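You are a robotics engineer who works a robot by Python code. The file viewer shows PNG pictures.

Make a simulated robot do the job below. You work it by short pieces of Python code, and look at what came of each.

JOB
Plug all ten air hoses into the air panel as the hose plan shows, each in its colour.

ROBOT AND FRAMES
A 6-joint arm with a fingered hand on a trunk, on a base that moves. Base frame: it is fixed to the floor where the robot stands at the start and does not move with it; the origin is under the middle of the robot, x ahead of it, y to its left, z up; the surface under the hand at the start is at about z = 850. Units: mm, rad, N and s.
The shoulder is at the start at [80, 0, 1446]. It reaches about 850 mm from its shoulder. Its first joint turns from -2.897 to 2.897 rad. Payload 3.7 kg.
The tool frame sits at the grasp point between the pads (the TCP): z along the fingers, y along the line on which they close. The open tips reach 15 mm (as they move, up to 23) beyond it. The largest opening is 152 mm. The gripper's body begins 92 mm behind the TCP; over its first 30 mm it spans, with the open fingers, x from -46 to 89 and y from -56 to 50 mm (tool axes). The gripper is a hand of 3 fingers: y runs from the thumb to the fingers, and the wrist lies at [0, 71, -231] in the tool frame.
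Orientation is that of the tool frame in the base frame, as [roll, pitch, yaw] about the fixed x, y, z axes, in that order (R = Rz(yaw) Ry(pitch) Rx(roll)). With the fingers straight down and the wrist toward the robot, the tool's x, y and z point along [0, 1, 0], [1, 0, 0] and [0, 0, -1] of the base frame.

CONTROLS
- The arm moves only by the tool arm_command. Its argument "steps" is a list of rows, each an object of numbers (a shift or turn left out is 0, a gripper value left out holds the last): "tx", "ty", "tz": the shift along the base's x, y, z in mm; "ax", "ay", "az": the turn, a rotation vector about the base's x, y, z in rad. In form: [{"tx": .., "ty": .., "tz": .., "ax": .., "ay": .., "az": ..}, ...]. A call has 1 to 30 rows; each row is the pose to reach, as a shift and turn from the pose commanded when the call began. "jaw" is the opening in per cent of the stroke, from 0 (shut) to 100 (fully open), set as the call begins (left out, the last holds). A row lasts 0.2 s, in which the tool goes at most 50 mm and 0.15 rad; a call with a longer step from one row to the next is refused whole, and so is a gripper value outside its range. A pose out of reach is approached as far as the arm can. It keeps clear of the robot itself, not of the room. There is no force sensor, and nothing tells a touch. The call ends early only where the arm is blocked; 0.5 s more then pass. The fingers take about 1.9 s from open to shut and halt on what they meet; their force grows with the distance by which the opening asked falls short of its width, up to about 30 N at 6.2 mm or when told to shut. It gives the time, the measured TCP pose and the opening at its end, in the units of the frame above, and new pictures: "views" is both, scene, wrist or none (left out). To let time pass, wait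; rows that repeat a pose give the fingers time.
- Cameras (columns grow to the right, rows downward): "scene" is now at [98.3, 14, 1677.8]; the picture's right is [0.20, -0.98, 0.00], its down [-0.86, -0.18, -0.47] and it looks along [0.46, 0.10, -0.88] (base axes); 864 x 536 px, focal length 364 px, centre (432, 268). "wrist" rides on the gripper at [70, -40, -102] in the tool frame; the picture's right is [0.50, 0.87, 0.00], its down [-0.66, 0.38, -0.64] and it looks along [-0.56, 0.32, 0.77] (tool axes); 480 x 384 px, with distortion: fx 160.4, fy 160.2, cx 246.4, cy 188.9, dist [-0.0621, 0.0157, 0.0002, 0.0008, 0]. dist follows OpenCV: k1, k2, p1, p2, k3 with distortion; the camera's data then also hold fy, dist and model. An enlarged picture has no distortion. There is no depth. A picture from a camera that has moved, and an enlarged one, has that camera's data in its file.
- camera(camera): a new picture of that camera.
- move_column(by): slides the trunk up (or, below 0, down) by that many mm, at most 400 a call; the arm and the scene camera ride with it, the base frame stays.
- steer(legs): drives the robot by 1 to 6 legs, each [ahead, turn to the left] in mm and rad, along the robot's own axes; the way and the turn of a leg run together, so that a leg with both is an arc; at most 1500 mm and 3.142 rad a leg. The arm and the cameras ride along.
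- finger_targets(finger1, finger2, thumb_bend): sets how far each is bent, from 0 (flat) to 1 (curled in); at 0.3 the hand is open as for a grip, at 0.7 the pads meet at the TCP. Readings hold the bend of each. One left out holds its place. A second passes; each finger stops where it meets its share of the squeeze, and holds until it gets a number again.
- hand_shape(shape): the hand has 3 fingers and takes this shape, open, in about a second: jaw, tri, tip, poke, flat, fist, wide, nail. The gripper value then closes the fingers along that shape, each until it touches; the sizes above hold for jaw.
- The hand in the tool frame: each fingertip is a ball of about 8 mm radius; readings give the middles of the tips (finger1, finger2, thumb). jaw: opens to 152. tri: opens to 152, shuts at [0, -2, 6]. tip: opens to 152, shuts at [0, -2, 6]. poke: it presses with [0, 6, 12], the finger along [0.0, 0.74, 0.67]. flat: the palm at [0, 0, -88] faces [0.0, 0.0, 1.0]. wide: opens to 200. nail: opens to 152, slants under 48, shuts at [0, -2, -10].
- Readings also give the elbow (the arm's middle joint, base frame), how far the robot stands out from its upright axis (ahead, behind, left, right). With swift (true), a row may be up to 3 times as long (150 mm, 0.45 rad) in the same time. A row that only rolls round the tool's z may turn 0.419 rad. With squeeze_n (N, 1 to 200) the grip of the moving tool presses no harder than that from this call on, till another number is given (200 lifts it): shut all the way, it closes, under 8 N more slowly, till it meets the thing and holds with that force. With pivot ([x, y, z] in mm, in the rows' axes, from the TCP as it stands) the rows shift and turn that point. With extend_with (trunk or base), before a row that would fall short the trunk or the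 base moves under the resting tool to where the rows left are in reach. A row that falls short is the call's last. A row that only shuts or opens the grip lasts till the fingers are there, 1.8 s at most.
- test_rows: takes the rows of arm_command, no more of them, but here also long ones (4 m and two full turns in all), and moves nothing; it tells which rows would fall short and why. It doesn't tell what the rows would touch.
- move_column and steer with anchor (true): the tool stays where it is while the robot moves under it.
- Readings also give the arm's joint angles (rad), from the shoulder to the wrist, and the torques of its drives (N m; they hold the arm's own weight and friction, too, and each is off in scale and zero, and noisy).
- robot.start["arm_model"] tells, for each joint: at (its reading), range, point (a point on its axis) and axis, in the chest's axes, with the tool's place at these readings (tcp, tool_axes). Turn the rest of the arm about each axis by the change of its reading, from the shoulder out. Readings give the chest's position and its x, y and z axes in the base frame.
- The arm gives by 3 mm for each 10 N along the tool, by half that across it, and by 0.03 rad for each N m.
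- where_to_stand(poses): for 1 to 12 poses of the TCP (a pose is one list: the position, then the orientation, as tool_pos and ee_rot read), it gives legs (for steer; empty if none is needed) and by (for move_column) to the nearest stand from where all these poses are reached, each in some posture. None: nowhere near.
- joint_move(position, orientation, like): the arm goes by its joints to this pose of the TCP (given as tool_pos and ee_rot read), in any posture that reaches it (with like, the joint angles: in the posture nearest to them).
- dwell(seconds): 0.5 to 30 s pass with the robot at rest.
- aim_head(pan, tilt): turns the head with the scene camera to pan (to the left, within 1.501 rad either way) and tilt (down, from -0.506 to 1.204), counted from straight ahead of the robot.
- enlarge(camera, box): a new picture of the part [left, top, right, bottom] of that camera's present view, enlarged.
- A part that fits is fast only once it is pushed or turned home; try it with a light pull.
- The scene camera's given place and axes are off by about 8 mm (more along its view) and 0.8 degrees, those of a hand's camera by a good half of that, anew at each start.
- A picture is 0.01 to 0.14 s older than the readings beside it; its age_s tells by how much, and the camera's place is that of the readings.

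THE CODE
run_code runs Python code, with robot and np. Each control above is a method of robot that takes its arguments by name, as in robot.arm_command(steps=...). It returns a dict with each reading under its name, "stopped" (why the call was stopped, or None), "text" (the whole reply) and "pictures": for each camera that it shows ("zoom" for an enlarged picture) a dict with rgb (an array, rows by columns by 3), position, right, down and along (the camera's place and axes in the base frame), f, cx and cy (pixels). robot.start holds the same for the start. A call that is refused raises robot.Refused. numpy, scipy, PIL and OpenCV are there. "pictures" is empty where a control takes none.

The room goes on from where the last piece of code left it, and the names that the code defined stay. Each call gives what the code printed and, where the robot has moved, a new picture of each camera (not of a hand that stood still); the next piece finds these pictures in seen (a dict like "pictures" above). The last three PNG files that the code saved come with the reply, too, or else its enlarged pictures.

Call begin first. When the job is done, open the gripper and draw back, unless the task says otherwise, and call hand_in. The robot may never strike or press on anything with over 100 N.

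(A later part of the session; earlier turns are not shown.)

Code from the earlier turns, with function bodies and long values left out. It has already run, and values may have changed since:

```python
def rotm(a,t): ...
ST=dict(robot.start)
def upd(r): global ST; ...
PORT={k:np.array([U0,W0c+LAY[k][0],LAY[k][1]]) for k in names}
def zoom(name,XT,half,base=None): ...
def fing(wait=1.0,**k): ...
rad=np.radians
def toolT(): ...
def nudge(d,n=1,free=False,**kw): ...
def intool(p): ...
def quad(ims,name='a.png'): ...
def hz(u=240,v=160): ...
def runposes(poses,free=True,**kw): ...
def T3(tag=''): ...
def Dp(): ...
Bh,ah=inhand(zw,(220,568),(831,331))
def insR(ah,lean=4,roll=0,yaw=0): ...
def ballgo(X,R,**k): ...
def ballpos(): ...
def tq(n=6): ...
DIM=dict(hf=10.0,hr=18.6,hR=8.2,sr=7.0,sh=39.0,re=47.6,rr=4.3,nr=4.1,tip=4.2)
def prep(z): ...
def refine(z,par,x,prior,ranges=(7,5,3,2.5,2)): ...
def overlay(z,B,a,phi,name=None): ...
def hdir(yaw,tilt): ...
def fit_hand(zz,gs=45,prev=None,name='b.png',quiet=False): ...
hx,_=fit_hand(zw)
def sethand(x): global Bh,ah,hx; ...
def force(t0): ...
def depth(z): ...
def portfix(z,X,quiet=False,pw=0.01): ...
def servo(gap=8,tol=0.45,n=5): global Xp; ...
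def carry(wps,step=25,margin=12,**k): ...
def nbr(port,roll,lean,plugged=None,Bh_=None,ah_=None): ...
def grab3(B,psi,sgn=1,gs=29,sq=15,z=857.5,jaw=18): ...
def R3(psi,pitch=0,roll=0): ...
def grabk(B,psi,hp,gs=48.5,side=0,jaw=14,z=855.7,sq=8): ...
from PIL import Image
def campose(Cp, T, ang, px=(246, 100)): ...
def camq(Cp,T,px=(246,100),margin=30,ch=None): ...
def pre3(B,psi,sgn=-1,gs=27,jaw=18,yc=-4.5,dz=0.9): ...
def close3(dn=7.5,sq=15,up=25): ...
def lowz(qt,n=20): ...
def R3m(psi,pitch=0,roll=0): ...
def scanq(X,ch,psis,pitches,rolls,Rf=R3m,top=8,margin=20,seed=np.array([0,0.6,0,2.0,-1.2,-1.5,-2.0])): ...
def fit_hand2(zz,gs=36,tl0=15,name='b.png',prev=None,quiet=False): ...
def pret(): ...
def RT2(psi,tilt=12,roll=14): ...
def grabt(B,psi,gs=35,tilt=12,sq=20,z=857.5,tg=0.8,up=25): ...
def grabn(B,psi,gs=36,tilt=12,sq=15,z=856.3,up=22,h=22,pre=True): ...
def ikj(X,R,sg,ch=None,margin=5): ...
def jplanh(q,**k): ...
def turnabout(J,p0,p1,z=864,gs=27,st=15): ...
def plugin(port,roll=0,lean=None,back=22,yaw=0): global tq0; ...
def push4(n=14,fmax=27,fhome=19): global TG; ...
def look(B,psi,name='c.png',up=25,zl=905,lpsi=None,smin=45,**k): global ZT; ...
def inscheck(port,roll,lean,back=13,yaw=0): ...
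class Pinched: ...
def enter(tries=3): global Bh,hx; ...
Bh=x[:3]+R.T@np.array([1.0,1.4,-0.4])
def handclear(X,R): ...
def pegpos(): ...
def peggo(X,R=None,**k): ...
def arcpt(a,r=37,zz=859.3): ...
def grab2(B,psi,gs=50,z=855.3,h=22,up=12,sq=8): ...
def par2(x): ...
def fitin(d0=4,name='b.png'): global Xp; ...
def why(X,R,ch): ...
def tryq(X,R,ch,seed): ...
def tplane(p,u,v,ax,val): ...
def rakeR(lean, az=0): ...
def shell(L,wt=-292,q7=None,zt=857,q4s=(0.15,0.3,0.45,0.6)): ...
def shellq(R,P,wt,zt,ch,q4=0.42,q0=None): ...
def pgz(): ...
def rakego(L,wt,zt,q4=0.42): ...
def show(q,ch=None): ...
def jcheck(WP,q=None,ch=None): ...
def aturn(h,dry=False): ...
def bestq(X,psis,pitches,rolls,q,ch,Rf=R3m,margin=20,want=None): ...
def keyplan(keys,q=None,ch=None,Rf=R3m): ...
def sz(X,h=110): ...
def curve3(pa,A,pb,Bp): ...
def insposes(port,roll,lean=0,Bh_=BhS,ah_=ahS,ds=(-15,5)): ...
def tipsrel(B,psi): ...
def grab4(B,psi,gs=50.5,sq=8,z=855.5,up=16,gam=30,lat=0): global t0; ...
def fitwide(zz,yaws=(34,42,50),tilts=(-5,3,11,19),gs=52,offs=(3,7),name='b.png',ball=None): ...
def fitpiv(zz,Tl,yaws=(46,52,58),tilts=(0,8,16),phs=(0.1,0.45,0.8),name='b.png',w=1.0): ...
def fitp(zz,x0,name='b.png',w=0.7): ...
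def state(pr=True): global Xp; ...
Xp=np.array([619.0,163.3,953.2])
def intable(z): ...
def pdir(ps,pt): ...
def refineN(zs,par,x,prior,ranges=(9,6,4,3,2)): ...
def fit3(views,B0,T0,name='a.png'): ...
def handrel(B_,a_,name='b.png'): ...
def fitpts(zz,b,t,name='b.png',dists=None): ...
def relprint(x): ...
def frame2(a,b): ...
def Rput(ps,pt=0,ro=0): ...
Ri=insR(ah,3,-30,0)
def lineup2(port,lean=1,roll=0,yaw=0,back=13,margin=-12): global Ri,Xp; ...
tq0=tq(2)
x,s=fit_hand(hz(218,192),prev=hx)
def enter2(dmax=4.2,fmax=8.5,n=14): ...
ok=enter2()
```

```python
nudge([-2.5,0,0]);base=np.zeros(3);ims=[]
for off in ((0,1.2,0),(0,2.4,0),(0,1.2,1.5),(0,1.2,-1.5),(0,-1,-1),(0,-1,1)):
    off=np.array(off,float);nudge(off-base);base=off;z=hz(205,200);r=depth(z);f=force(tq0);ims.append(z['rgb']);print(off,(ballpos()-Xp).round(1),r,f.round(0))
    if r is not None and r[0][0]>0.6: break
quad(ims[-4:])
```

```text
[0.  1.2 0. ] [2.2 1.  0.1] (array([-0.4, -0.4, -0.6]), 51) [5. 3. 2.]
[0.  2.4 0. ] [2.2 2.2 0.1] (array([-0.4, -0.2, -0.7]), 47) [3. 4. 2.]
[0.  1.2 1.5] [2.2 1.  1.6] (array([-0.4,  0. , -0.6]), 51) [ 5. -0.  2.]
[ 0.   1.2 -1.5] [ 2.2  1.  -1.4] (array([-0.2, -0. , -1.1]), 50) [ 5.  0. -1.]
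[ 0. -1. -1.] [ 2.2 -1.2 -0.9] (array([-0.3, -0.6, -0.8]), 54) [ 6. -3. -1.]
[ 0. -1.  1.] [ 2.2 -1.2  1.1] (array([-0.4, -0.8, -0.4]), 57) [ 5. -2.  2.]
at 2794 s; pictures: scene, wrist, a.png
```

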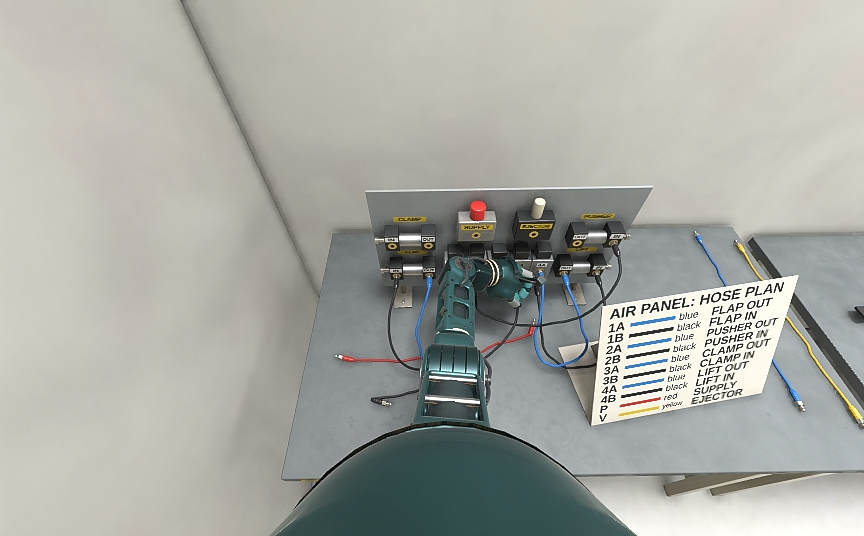

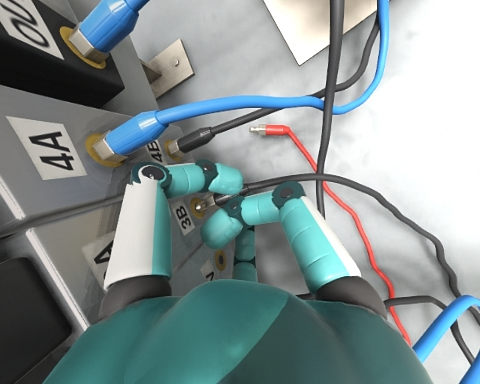

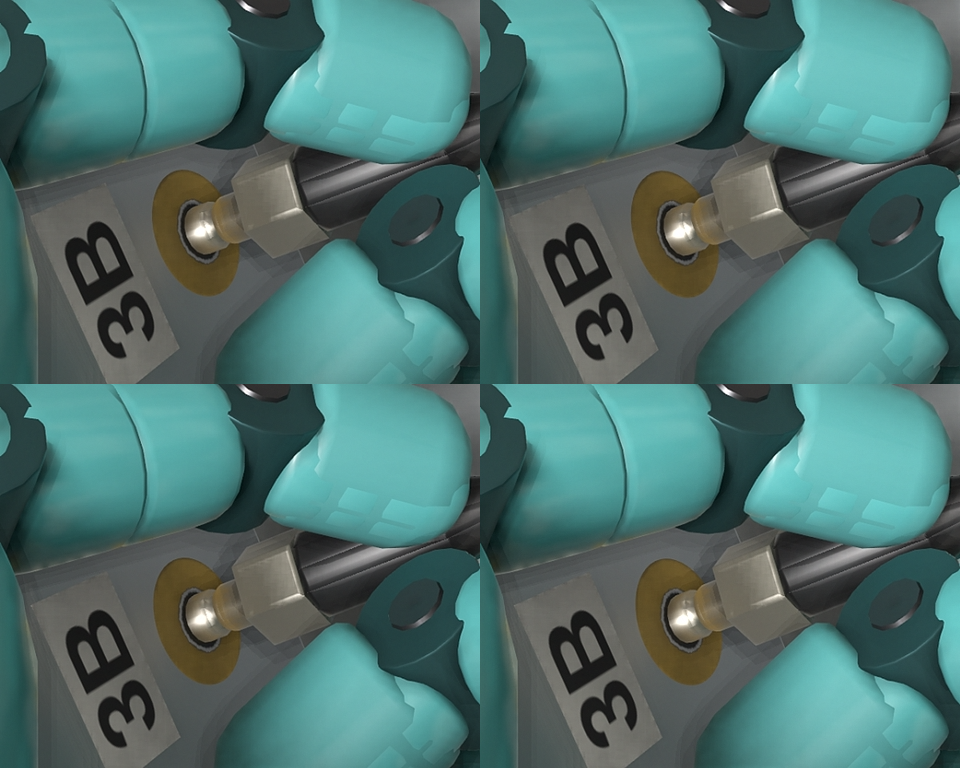

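```python
nudge([1,1.2,-1]);p0,R0=toolT();Bw=p0+R0@Bh;ims=[]
def aboutball(py,yw,d=(0,0,0)):
    Rk=rotm(np.array([0,0,1.]),rad(yw))@rotm(np.array([0,1.,0]),rad(py));runposes([(Bw+Rk@(p0-Bw)+np.array(d,float),Rk@R0)],free=False)
for py,yw in ((1.5,0),(3,0),(3,-2.5),(3,2.5)):
    aboutball(py,yw);z=hz(205,200);r=depth(z);f=force(tq0);x,s=fit_hand(z,prev=hx,name=None,quiet=True);ims.append(z['rgb'])
    print(py,yw,(ballpos()-Xp).round(1),r,f.round(0),x[:3].round(1),(toolT()[1]@hdir(x[3],x[4])).round(2),round(s))
    if r is not None and r[0][0]>1.5: break
quad(ims[-4:])
```

```text
1.5 0 [ 3.2 -0.   0.1] (array([ 0.2, -0.5, -1.7]), 44) [ 8. -1.  1.] [-37.7 -25.4 -10.9] [0.99 0.01 0.1 ] 52
3 0 [ 3.2 -0.   0.1] (array([-0.5, -0.8, -2. ]), 32) [8. 0. 3.] [-35.9 -25.  -12.3] [1.   0.03 0.01] 43
3 -2.5 [ 3.2 -0.   0.1] (array([-1.5, -0.7, -2.3]), 27) [12.  1.  1.] [-37.6 -25.5 -10.9] [ 1.   -0.03  0.07] 54
3 2.5 [ 3.2 -0.   0.1] (array([ 0.6, -0.2, -2.4]), 38) [6. 2. 3.] [-35.5 -25.1 -11.9] [1.   0.06 0.01] 40
at 2797 s; pictures: scene, wrist, a.png
```

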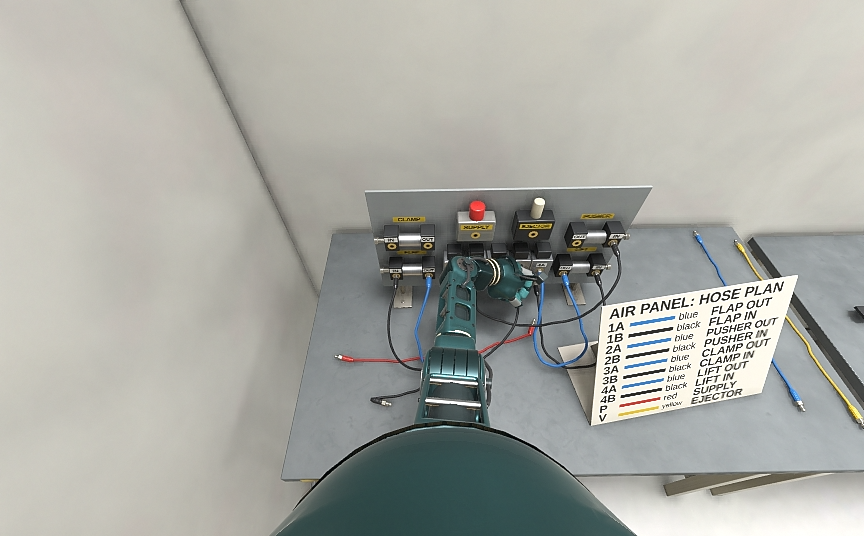

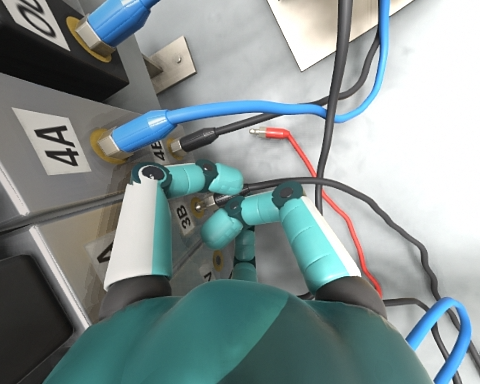

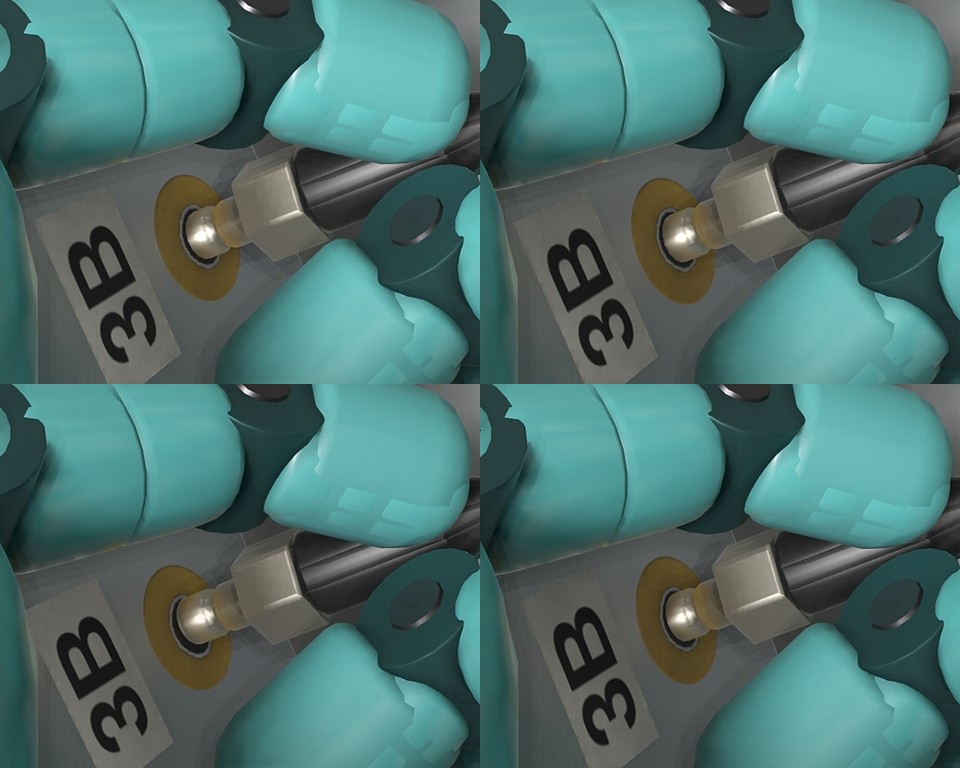

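```python
aboutball(0,0,(-4,0,0));nudge([-7,0,0],2);print(force(tq0).round(0))
x,s=fit_hand(hz(218,192),prev=hx);sethand(x)
Ri=insR(ah,6,-27,-3);print((Ri@ah).round(2),nbr('3B',-27,6))
ballgo(Xp+[-8.5,0,0],Ri,step=4,margin=-15,fmargin=-25,free=False);tq0=tq(2);ok=servo();print(ok)
ok=enter2(dmax=2.5,fmax=6.5)
```

```text
[-0. -0.  1.]
hand fit [-37.3 -25.9 -10.1] yaw 37.6 tilt -4.2 gs 39.2 off [-0.1 -0.3  3.8] score 55
[0.98 0.03 0.18] (8.3, '4A', 20)
servo err [-0.6  0.2  1.2]
servo err [0.5 0.1 0.3]
True
-7.0 ([-7.9, -0.3, 0.5], 54) F [-0.  0.  0.] slip 0.0 s0 23.7
-5.5 ([-6.3, -0.3, 0.4], 54) F [ 2. -1. -1.] slip 0.0 s0 23.7
-4.0 ([-5.2, -0.4, -0.5], 54) F [0. 0. 1.] slip -0.2 s45 23.7
-2.5 ([-4.2, -0.3, -0.4], 54) F [ 1. -1. -1.] slip -0.3 s47 23.7
-1.0 ([-3.2, -0.3, 0.1], 53) F [ 1. -0. -0.] slip 0.4 s39 23.7
0.5 ([-2.1, -0.5, 0.6], 54) F [ 3. -1.  0.] slip 0.1 s43 24.3
2.0 ([-1.7, -0.7, 0.4], 54) F [5. 0. 1.] slip 0.5 s37 24.3
3.5 ([-1.2, -1.2, -0.2], 53) F [ 9. -1.  0.] slip 0.6 s44 24.3
at 2805 s; pictures: scene, wrist, b.png, a.png
```

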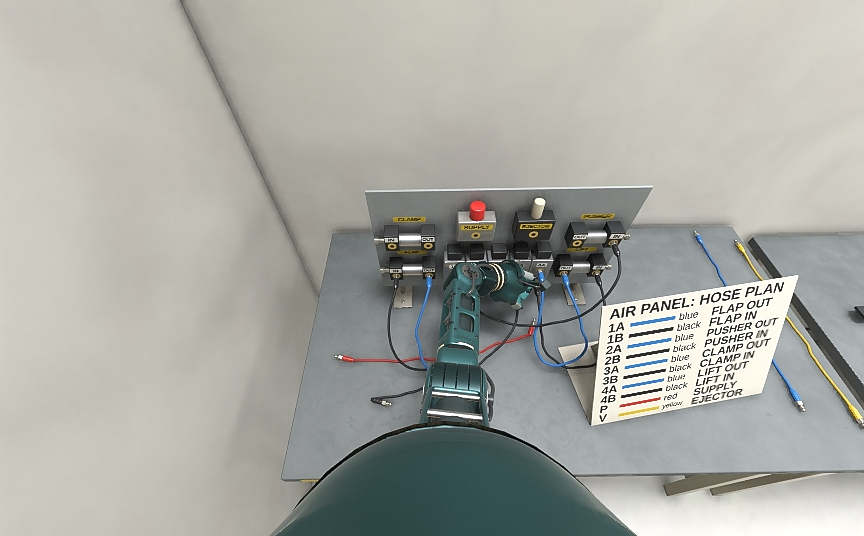

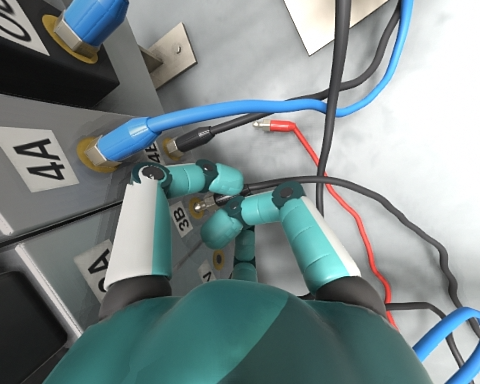

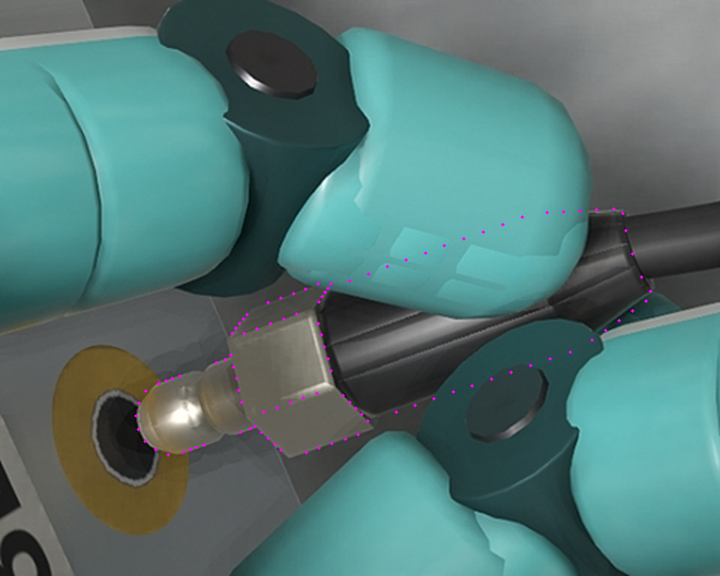

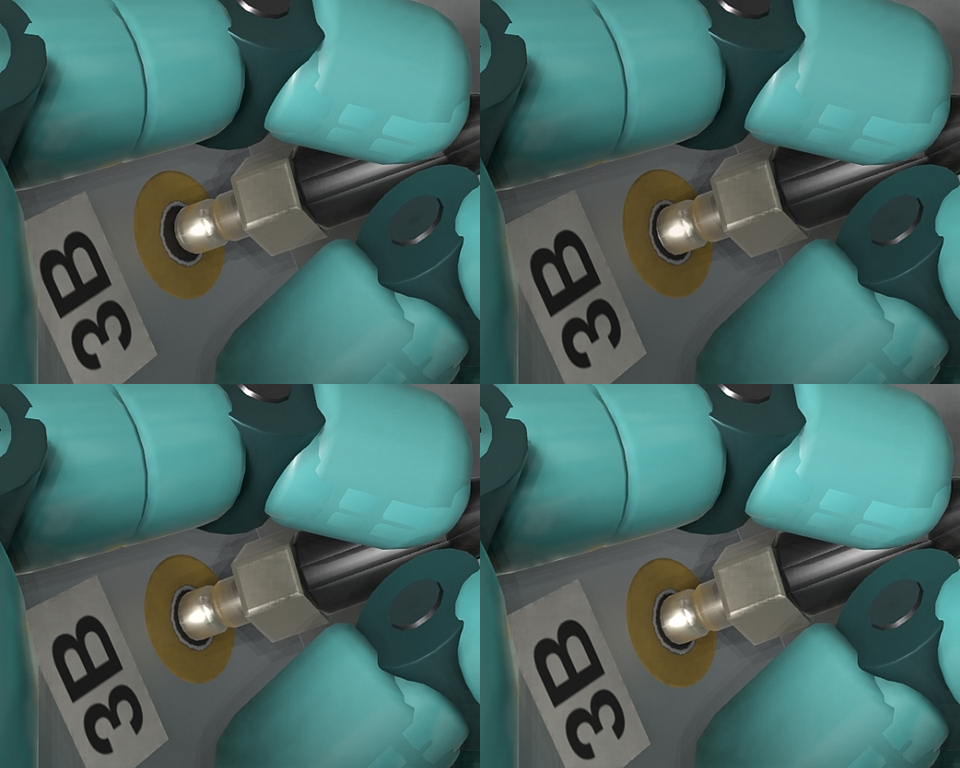

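```python
nudge([-1,0,0]);ims=[]
for i in range(5):
    a=toolT()[1]@ah;nudge([0.2,0.55,1.6]);z=hz(205,200);f=force(tq0);x,s=fit_hand(z,prev=hx,name=None,quiet=True)
    if s>30: sethand(x)
    r=depth(z);ims.append(z['rgb']);print((ballpos()-Xp).round(1),r,f.round(0),x[:3].round(1),np.degrees(x[3:5]).round(1),(toolT()[1]@hdir(x[3],x[4])).round(2),round(s),Dp())
    if (toolT()[1]@ah)[2]<0.02 and s>30: break
quad(ims[-4:])
```

```text
[1.7 0.7 1.9] (array([-1.8, -0.6,  1.5]), 50) [5. 1. 2.] [-36.5 -25.4 -10.8] [37.8 -5.2] [0.98 0.04 0.2 ] 48 24.3
[1.2 0.5 3. ] (array([-2.4, -0.7,  2.2]), 46) [3. 2. 3.] [-35.7 -25.3 -10.1] [37.  -2.3] [0.99 0.03 0.15] 42 24.3
[2.5 0.4 1.6] (array([-0.9, -0.5,  1.7]), 43) [3. 2. 3.] [-36.7 -25.1  -7.1] [37.9 -0.7] [0.99 0.   0.13] 42 24.3
[2.5 0.2 2.5] (array([-0.9, -0.4,  2. ]), 41) [5. 1. 2.] [-36.2 -25.3  -6.2] [38.2  1.2] [ 0.99 -0.02  0.1 ] 40 24.5
[2.7 0.4 2.4] (array([-0.5, -0.4,  2.2]), 37) [5. 0. 3.] [-36.4 -24.8  -4.4] [37.6  3.7] [ 1.   -0.03  0.06] 37 24.5
at 2808 s; pictures: scene, wrist, a.png
```

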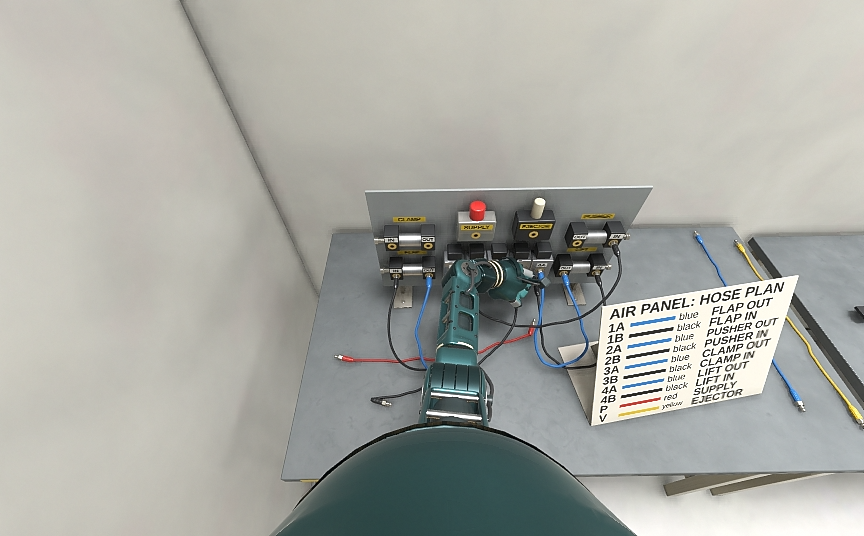

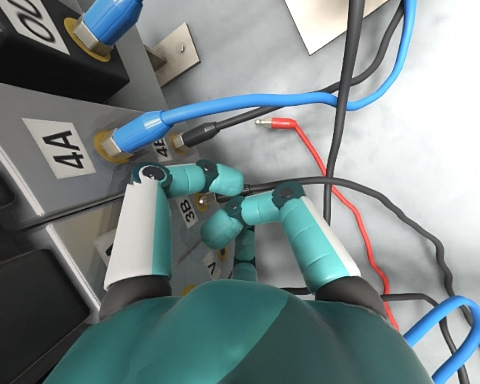

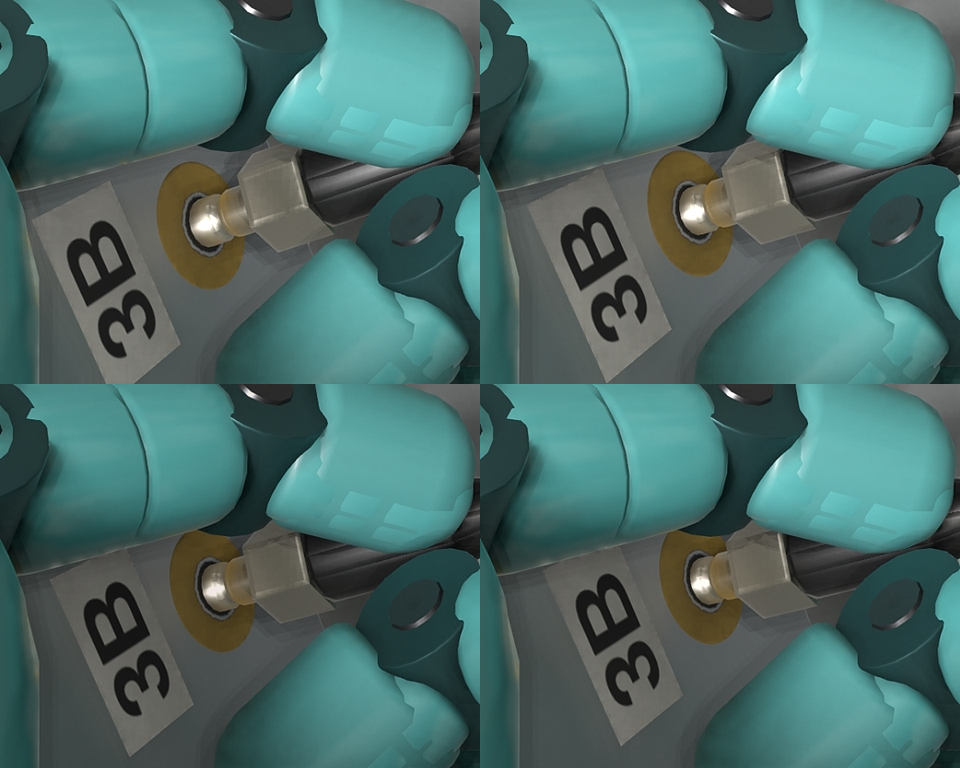

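```python
ims=[]
for i in range(5):
    nudge([1.5,-0.1,0.35 if i<2 else 0]);z=hz(205,195);f=force(tq0);r=depth(z);ims.append(z['rgb'])
    print((ballpos()-Xp).round(1),r,f.round(0),Dp())
    if np.linalg.norm(f)>10 or (r is not None and r[0][0]>5): break
quad(ims[-4:]);x,X=fitin(d0=3,name='b.png')
```

```text
[4.2 0.3 2.7] (array([ 1.1, -0.3,  2.7]), 35) [ 5. -1.  1.] 24.5
[5.7 0.2 3.1] (array([ 1.4, -0.4,  3.1]), 35) [5. 0. 2.] 24.5
[7.2 0.1 3.1] (array([ 1.6, -0.5,  3. ]), 35) [ 9. -1.  1.] 24.5
[ 8.7 -0.   3.1] (array([ 2.8, -0.6,  3.1]), 35) [10. -1.  1.] 24.5
[10.2 -0.1  3.1] (array([ 3. , -1. ,  2.7]), 34) [11. -1.  1.] 24.5
in [ 3.62 -0.04  0.22  0.78] score 19 gs 29.8 off(world) [  2.2  -1.5 -10.3] ring [0. 0. 0.]
at 2810 s; pictures: scene, wrist, a.png, b.png
```

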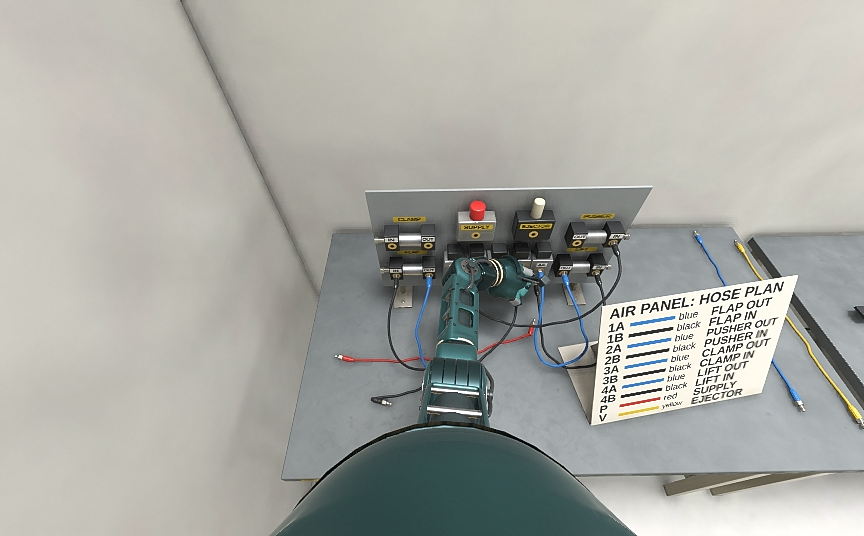

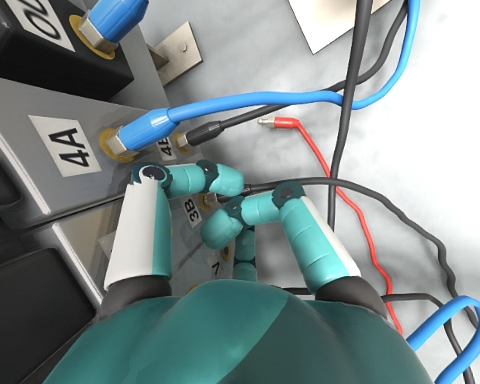

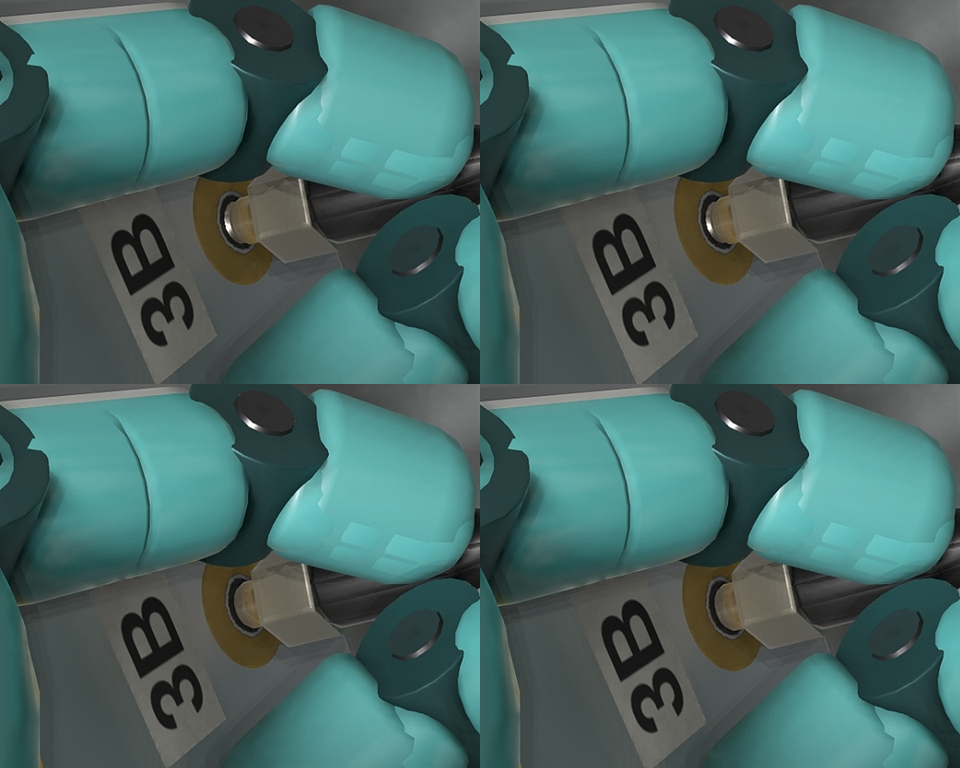

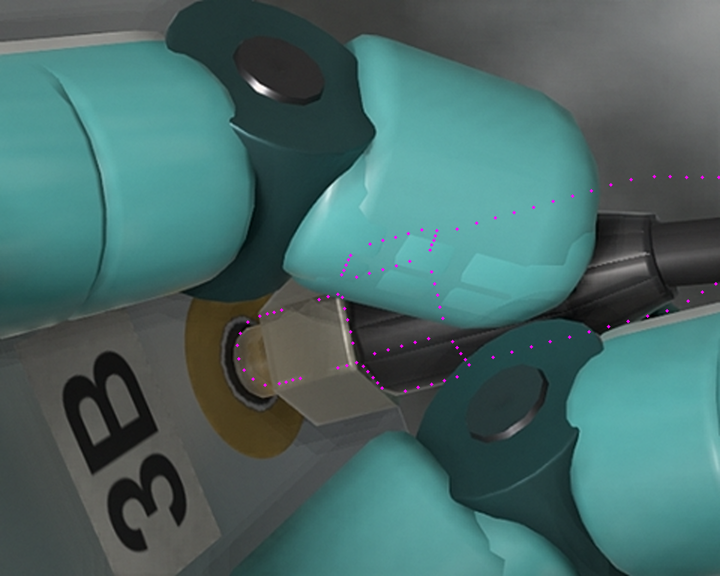

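```python
def fitin(d0=4,name='b.png'):
    z=hz(208,195);r=depth(z);p,R=toolT();t=np.array(ST['fingertips']);zz=prep(intool(z))
    X=portfix(z,Xp,True) if r is None else ballpos()-r[0]
    if X is None: X=Xp
    def par2(x):
        a=R.T@np.array([1,x[1],x[2]]);a/=np.linalg.norm(a);return R.T@(X+[x[0],0,0]-p),a,x[3],DIM
    best=None
    for dd in (d0,d0-2.5,d0+2.5):
      for ph in (hx[5],hx[5]+0.35,hx[5]+0.7):
        x,s,wt=refine(zz,par2,np.array([dd,0,0.02,ph]),lambda x:np.r_[x[1]/0.1,x[2]/0.1],(9,6,4,3,2))
        if best is None or s>best[1]: best=(x,s)
    B_,a_,ph_,_=par2(best[0])
    if name: Image.fromarray(overlay(zz,B_,a_,ph_)).resize((720,576)).save(name)
    M=(t[1]+t[2])/2;Q=B_+a_*((M-B_)@a_);S=(t[1]-t[2])/np.linalg.norm(t[1]-t[2])
    print('in',best[0].round(2),'score',round(best[1]),'gs %.1f lat %.1f z %.1f'%((B_-M)@a_,(Q-M)@S,(Q-M)[2]),'off(world)',(R@(Q-M)).round(1),'ring',(X-Xp).round(1),'D',Dp())
    return np.r_[B_,np.arctan2(-a_[1],-a_[0]),np.arcsin(a_[2]),ph_],X,best[0],(B_-M)@a_,R@(Q-M)
nudge([-4,0,-0.5],2);upd(robot.arm_command(steps=[{'tz':0.01}]*5,squeeze_n=1.5));print(Dp(),force(tq0).round(1))
x,X,xi,gs,off=fitin(3.5,'a.png');sethand(x)
for i in range(3):
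    nudge([-2.5,0,0]);x,X,xi,gs,off=fitin(xi[0],'b.png');sethand(x);print(force(tq0).round(0))
```

```text
24.5 [ 5.  -0.9  0.1]
in [ 4.48 -0.04  0.06  0.8 ] score 35 gs 38.4 lat 2.5 z 6.6 off(world) [ 0.3 -1.2 -6.8] ring [ 2.6  0.3 -1.1] D 24.5
in [ 4.63 -0.04  0.04  0.8 ] score 31 gs 38.9 lat 2.7 z 7.6 off(world) [ 0.2 -1.4 -7.8] ring [ 0.5  0.1 -2.5] D 24.4
[ 1. -1.  0.]
in [ 4.08 -0.02  0.05  0.81] score 38 gs 39.6 lat 1.0 z 6.3 off(world) [ 0.2 -2.3 -5.9] ring [-1.   0.5 -0.7] D 26.0
[-2. -0. -0.]
in [ 4.55 -0.03  0.08  0.79] score 34 gs 43.4 lat 2.0 z 7.7 off(world) [ 0.6 -2.2 -7.6] ring [-0.   0.1 -0.7] D 26.0
[ 0.  0. -1.]
at 2814 s; pictures: scene, wrist, a.png, b.png
```

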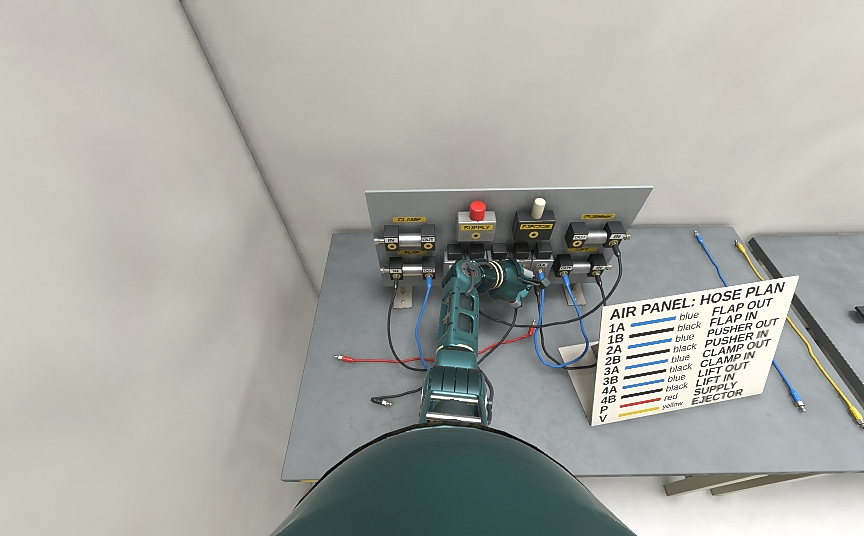

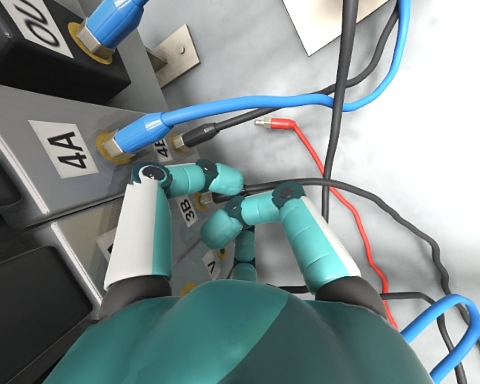

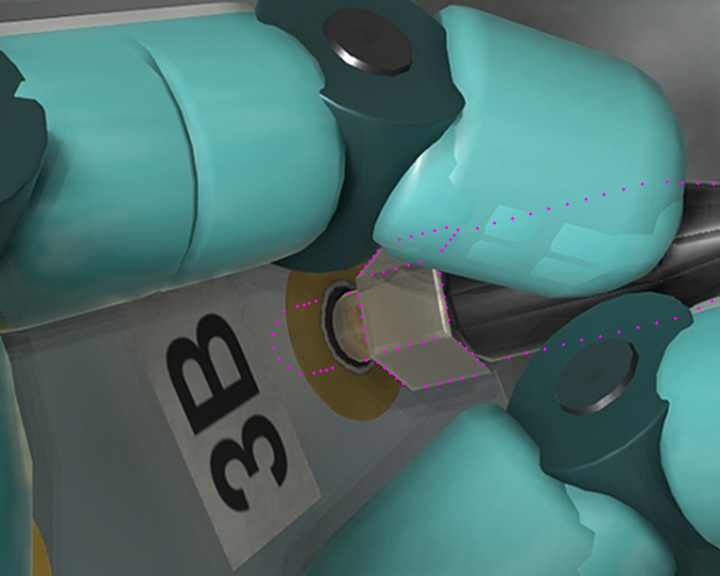

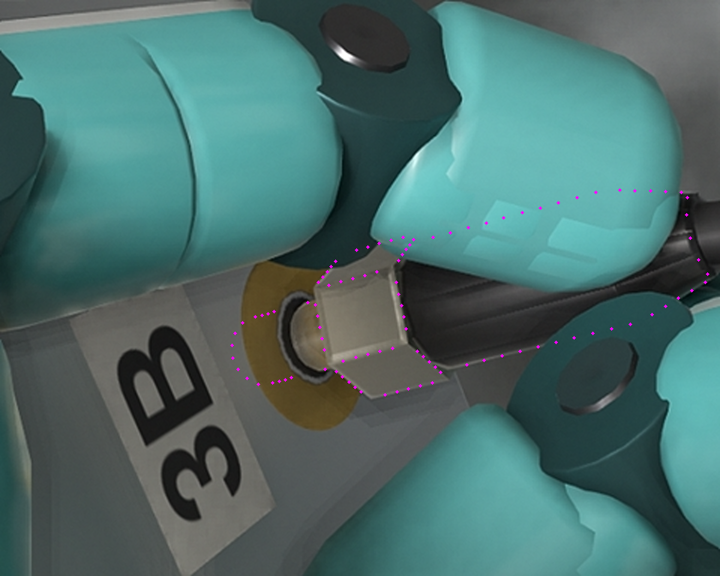

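```python
tzv=toolT()[1][:,2]
for i in range(4):
    nudge(np.array([-2.8,0,0])+0.6*tzv);x,X,xi,gs,off=fitin(xi[0],'b.png');sethand(x)
    if xi[0]<2: break
print(force(tq0).round(0),ST['fingertips'])
```

```text
in [ 4.31 -0.02  0.07  0.78] score 35 gs 46.9 lat 1.6 z 6.4 off(world) [ 0.4 -1.8 -6.2] ring [ 0.6  0.5 -0. ] D 22.9
in [4.2  0.   0.06 1.83] score 41 gs 49.3 lat 1.4 z 6.7 off(world) [ 0.4 -2.7 -6.2] ring [ 0.2  1.  -0.3] D 22.4
in [ 4.24 -0.    0.06  2.87] score 42 gs 51.9 lat 1.0 z 6.4 off(world) [ 0.3 -2.8 -5.7] ring [-0.5  0.3 -0.2] D 21.9
in [ 4.14 -0.    0.05  2.88] score 45 gs 55.3 lat 0.3 z 5.7 off(world) [ 0.3 -2.9 -4.9] ring [ 0.4 -0.   0.5] D 21.8
[-1. -0.  0.] [[-19.4, -10.8, -46.6], [-13.0, 8.0, -10.9], [-0.3, -9.5, -13.3]]
at 2816 s; pictures: scene, wrist, b.png
```

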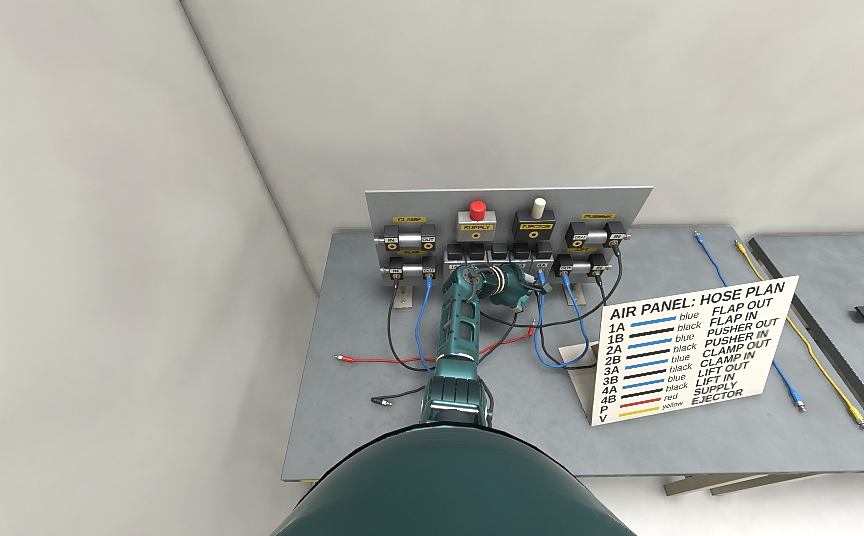

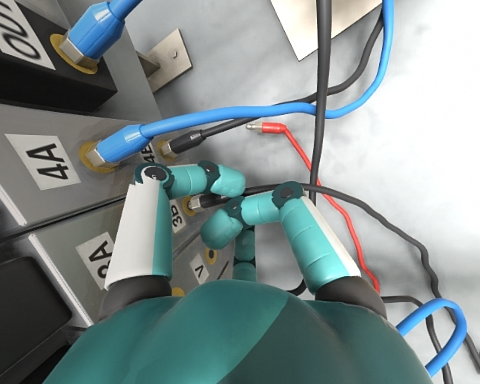

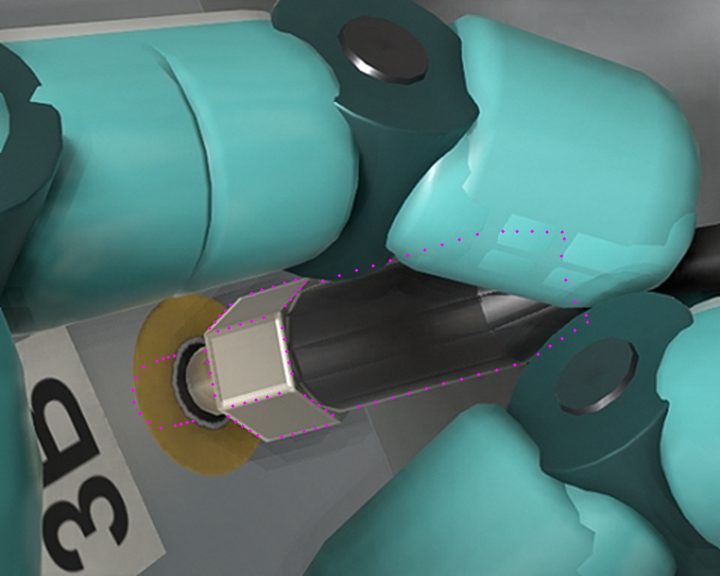

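```python
def reclose(fw=2.5,sq=8):
    nudge([fw,0,0])
    upd(robot.arm_command(steps=[{'tz':0.01}],jaw=0,squeeze_n=sq));T3(Dp())
    for i in range(5):
        fing(finger1=1.0,wait=0)
        if ST['bend'][0]>0.98: break
    T3(Dp())
reclose();x,X,xi,gs,off=fitin(3,'b.png');print(force(tq0).round(0))
```

```text
18.8 2817.5 0.0 [0.84, 0.72, 0.63] [[-9.8, -5.2, -18.5], [-10.6, 6.9, -6.8], [-0.2, -8.7, -7.3]]
18.0 2820.1 26.5 [0.99, 0.72, 0.63] [[-19.0, -11.6, -45.3], [-10.5, 6.2, -7.4], [0.2, -8.3, -8.1]]
in [3.7  0.04 0.11 2.95] score 41 gs 53.6 lat 0.7 z 5.8 off(world) [ 0.7 -2.2 -5.3] ring [ 1.2 -0.2 -0.4] D 18.0
[ 1. -0. -2.]
at 2820 s; pictures: scene, wrist, b.png
```

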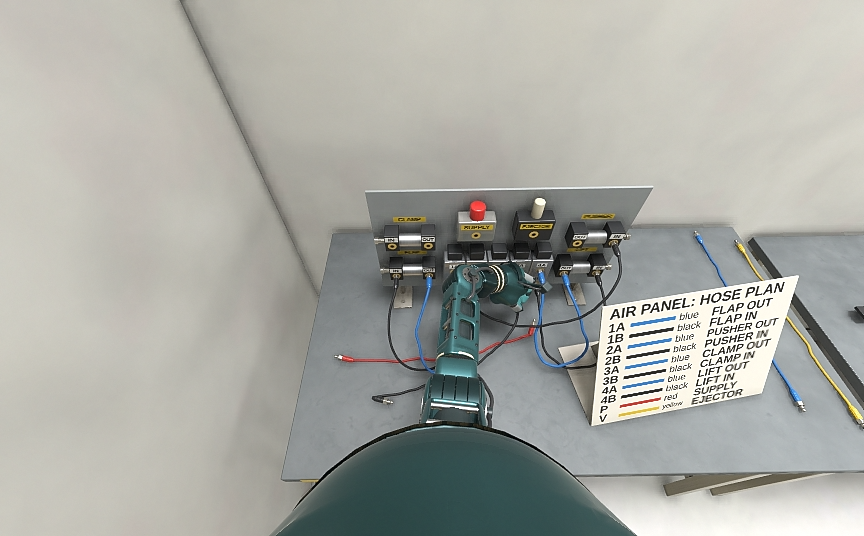

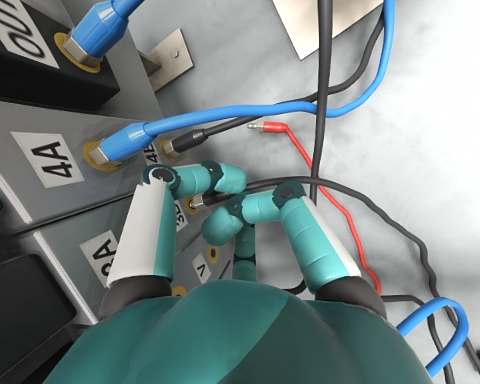

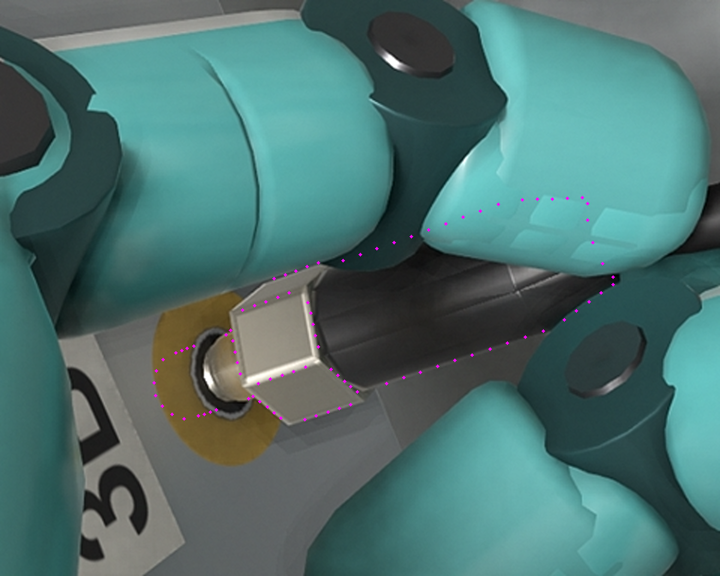

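```python
Xp=X;sethand(x);nudge([0.3,1.2,3.2],2);x,X,xi,gs,off=fitin(3.7,'b.png');Xp=X;sethand(x)
ok=push4(n=12,fmax=25,fhome=18)
```

```text
in [3.69 0.04 0.09 3.99] score 38 gs 53.7 lat 1.1 z 6.5 off(world) [ 0.6 -2.2 -6.1] ring [0.5 1.1 1.2] D 18.0
6:[4.2, 0.7, 1.5]/33 F3 D18.0
8:[4.3, 2.6, 2.6]/32 F7 D18.0
10:[5.1, 2.1, 3.7]/33 F9 D18.0
12:[6.5, 1.1, 3.7]/32 F12 D18.0
14:[7.8, 0.9, 4.2]/30 F13 D18.0
16:[8.2, 1.8, 3.4]/29 F17 D18.0
18:[12.7, 2.1, 2.7]/30 F14 D19.6
20:[12.9, 1.1, 3.5]/29 F16 D19.6
22:[13.1, 0.8, 3.5]/29 F18 D19.6
24:[13.2, 0.5, 3.6]/26 F22 D19.6
home [1.7 3.9]
at 2827 s; pictures: scene, wrist, b.png, a.png
```

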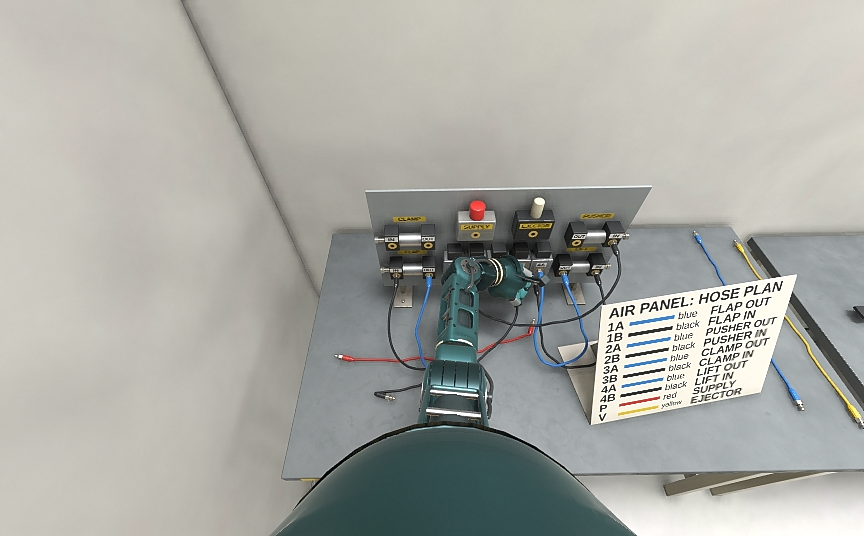

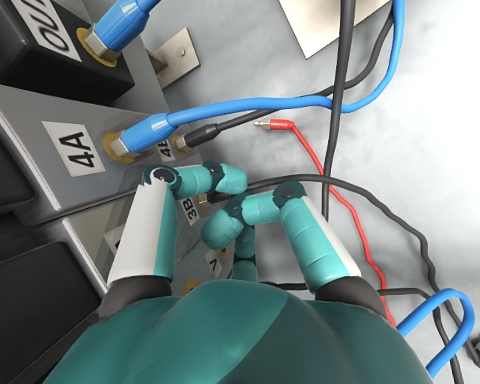

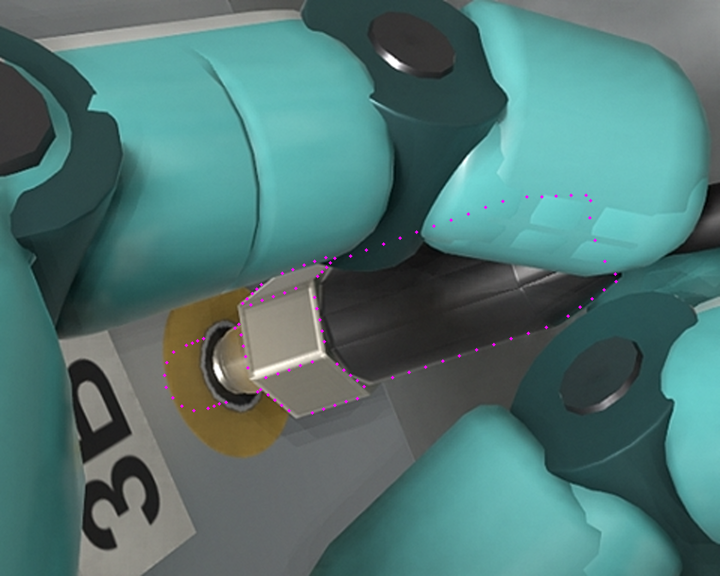

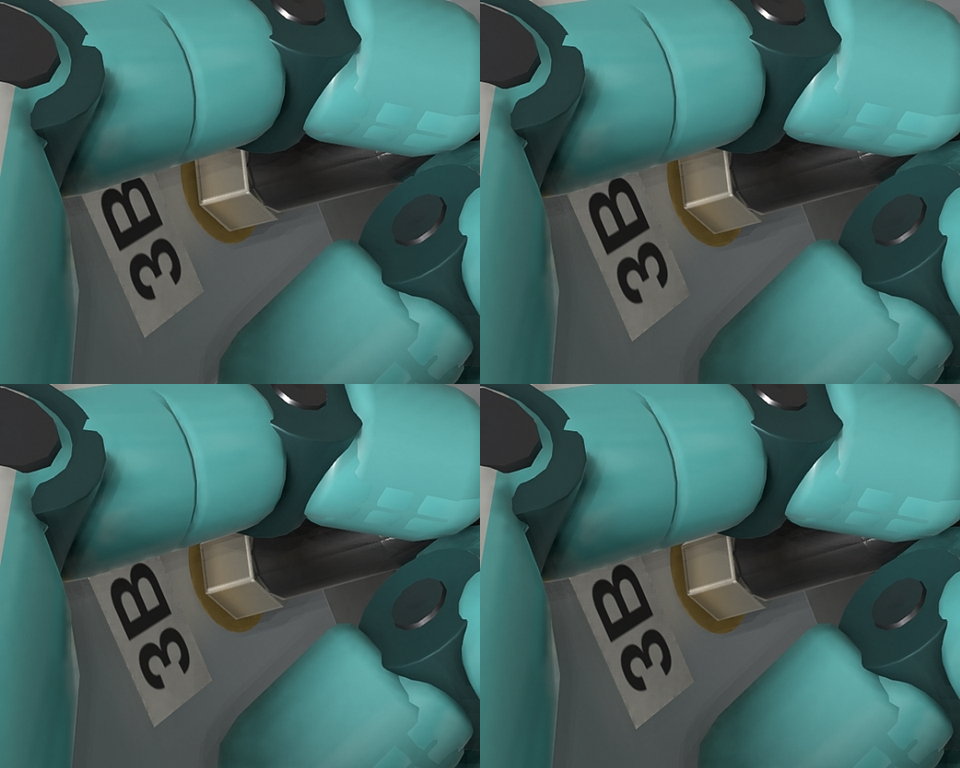

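```python
def finish2(pull=7,up=30,f2=0.62,th=0.615,back=3):
    r=depth(hz(205,200));d0=float(np.clip(r[0][0]-0.5,9,13)) if r else 10
    e=ballpos()-Xp
    nudge(np.r_[d0,TG]-e,4);z0=hz(205,200);print('neutral',depth(z0),force(tq0).round(0));b=0
    while b<pull:
        nudge([-2.5,0,0]);b+=2.5;F=force(tq0)
        if F[0]<-4: break
    z1=hz(205,200);print('pull',b,depth(z1),F.round(0),Dp())
    nudge([b-3,0,0],2)
    fing(finger2=f2,thumb_bend=th,wait=0.5);z2=hz(205,200);print(Dp(),force(tq0).round(0))
    nudge([-back,0,0]);nudge(-up*toolT()[1][:,2],4)
    z3=zoom('wrist',Xp-[15,0,0],40);quad([z0['rgb'],z1['rgb'],z2['rgb'],z3['rgb']])
finish2()
```

```text
neutral (array([12.6,  1.6,  3.3]), 30) [6. 2. 1.]
pull 7.5 (array([10.4,  2.7,  3.4]), 30) [-6.  2.  1.] 19.6
42.6 [ 1. -1. -1.]
at 2834 s; pictures: scene, wrist, a.png
```

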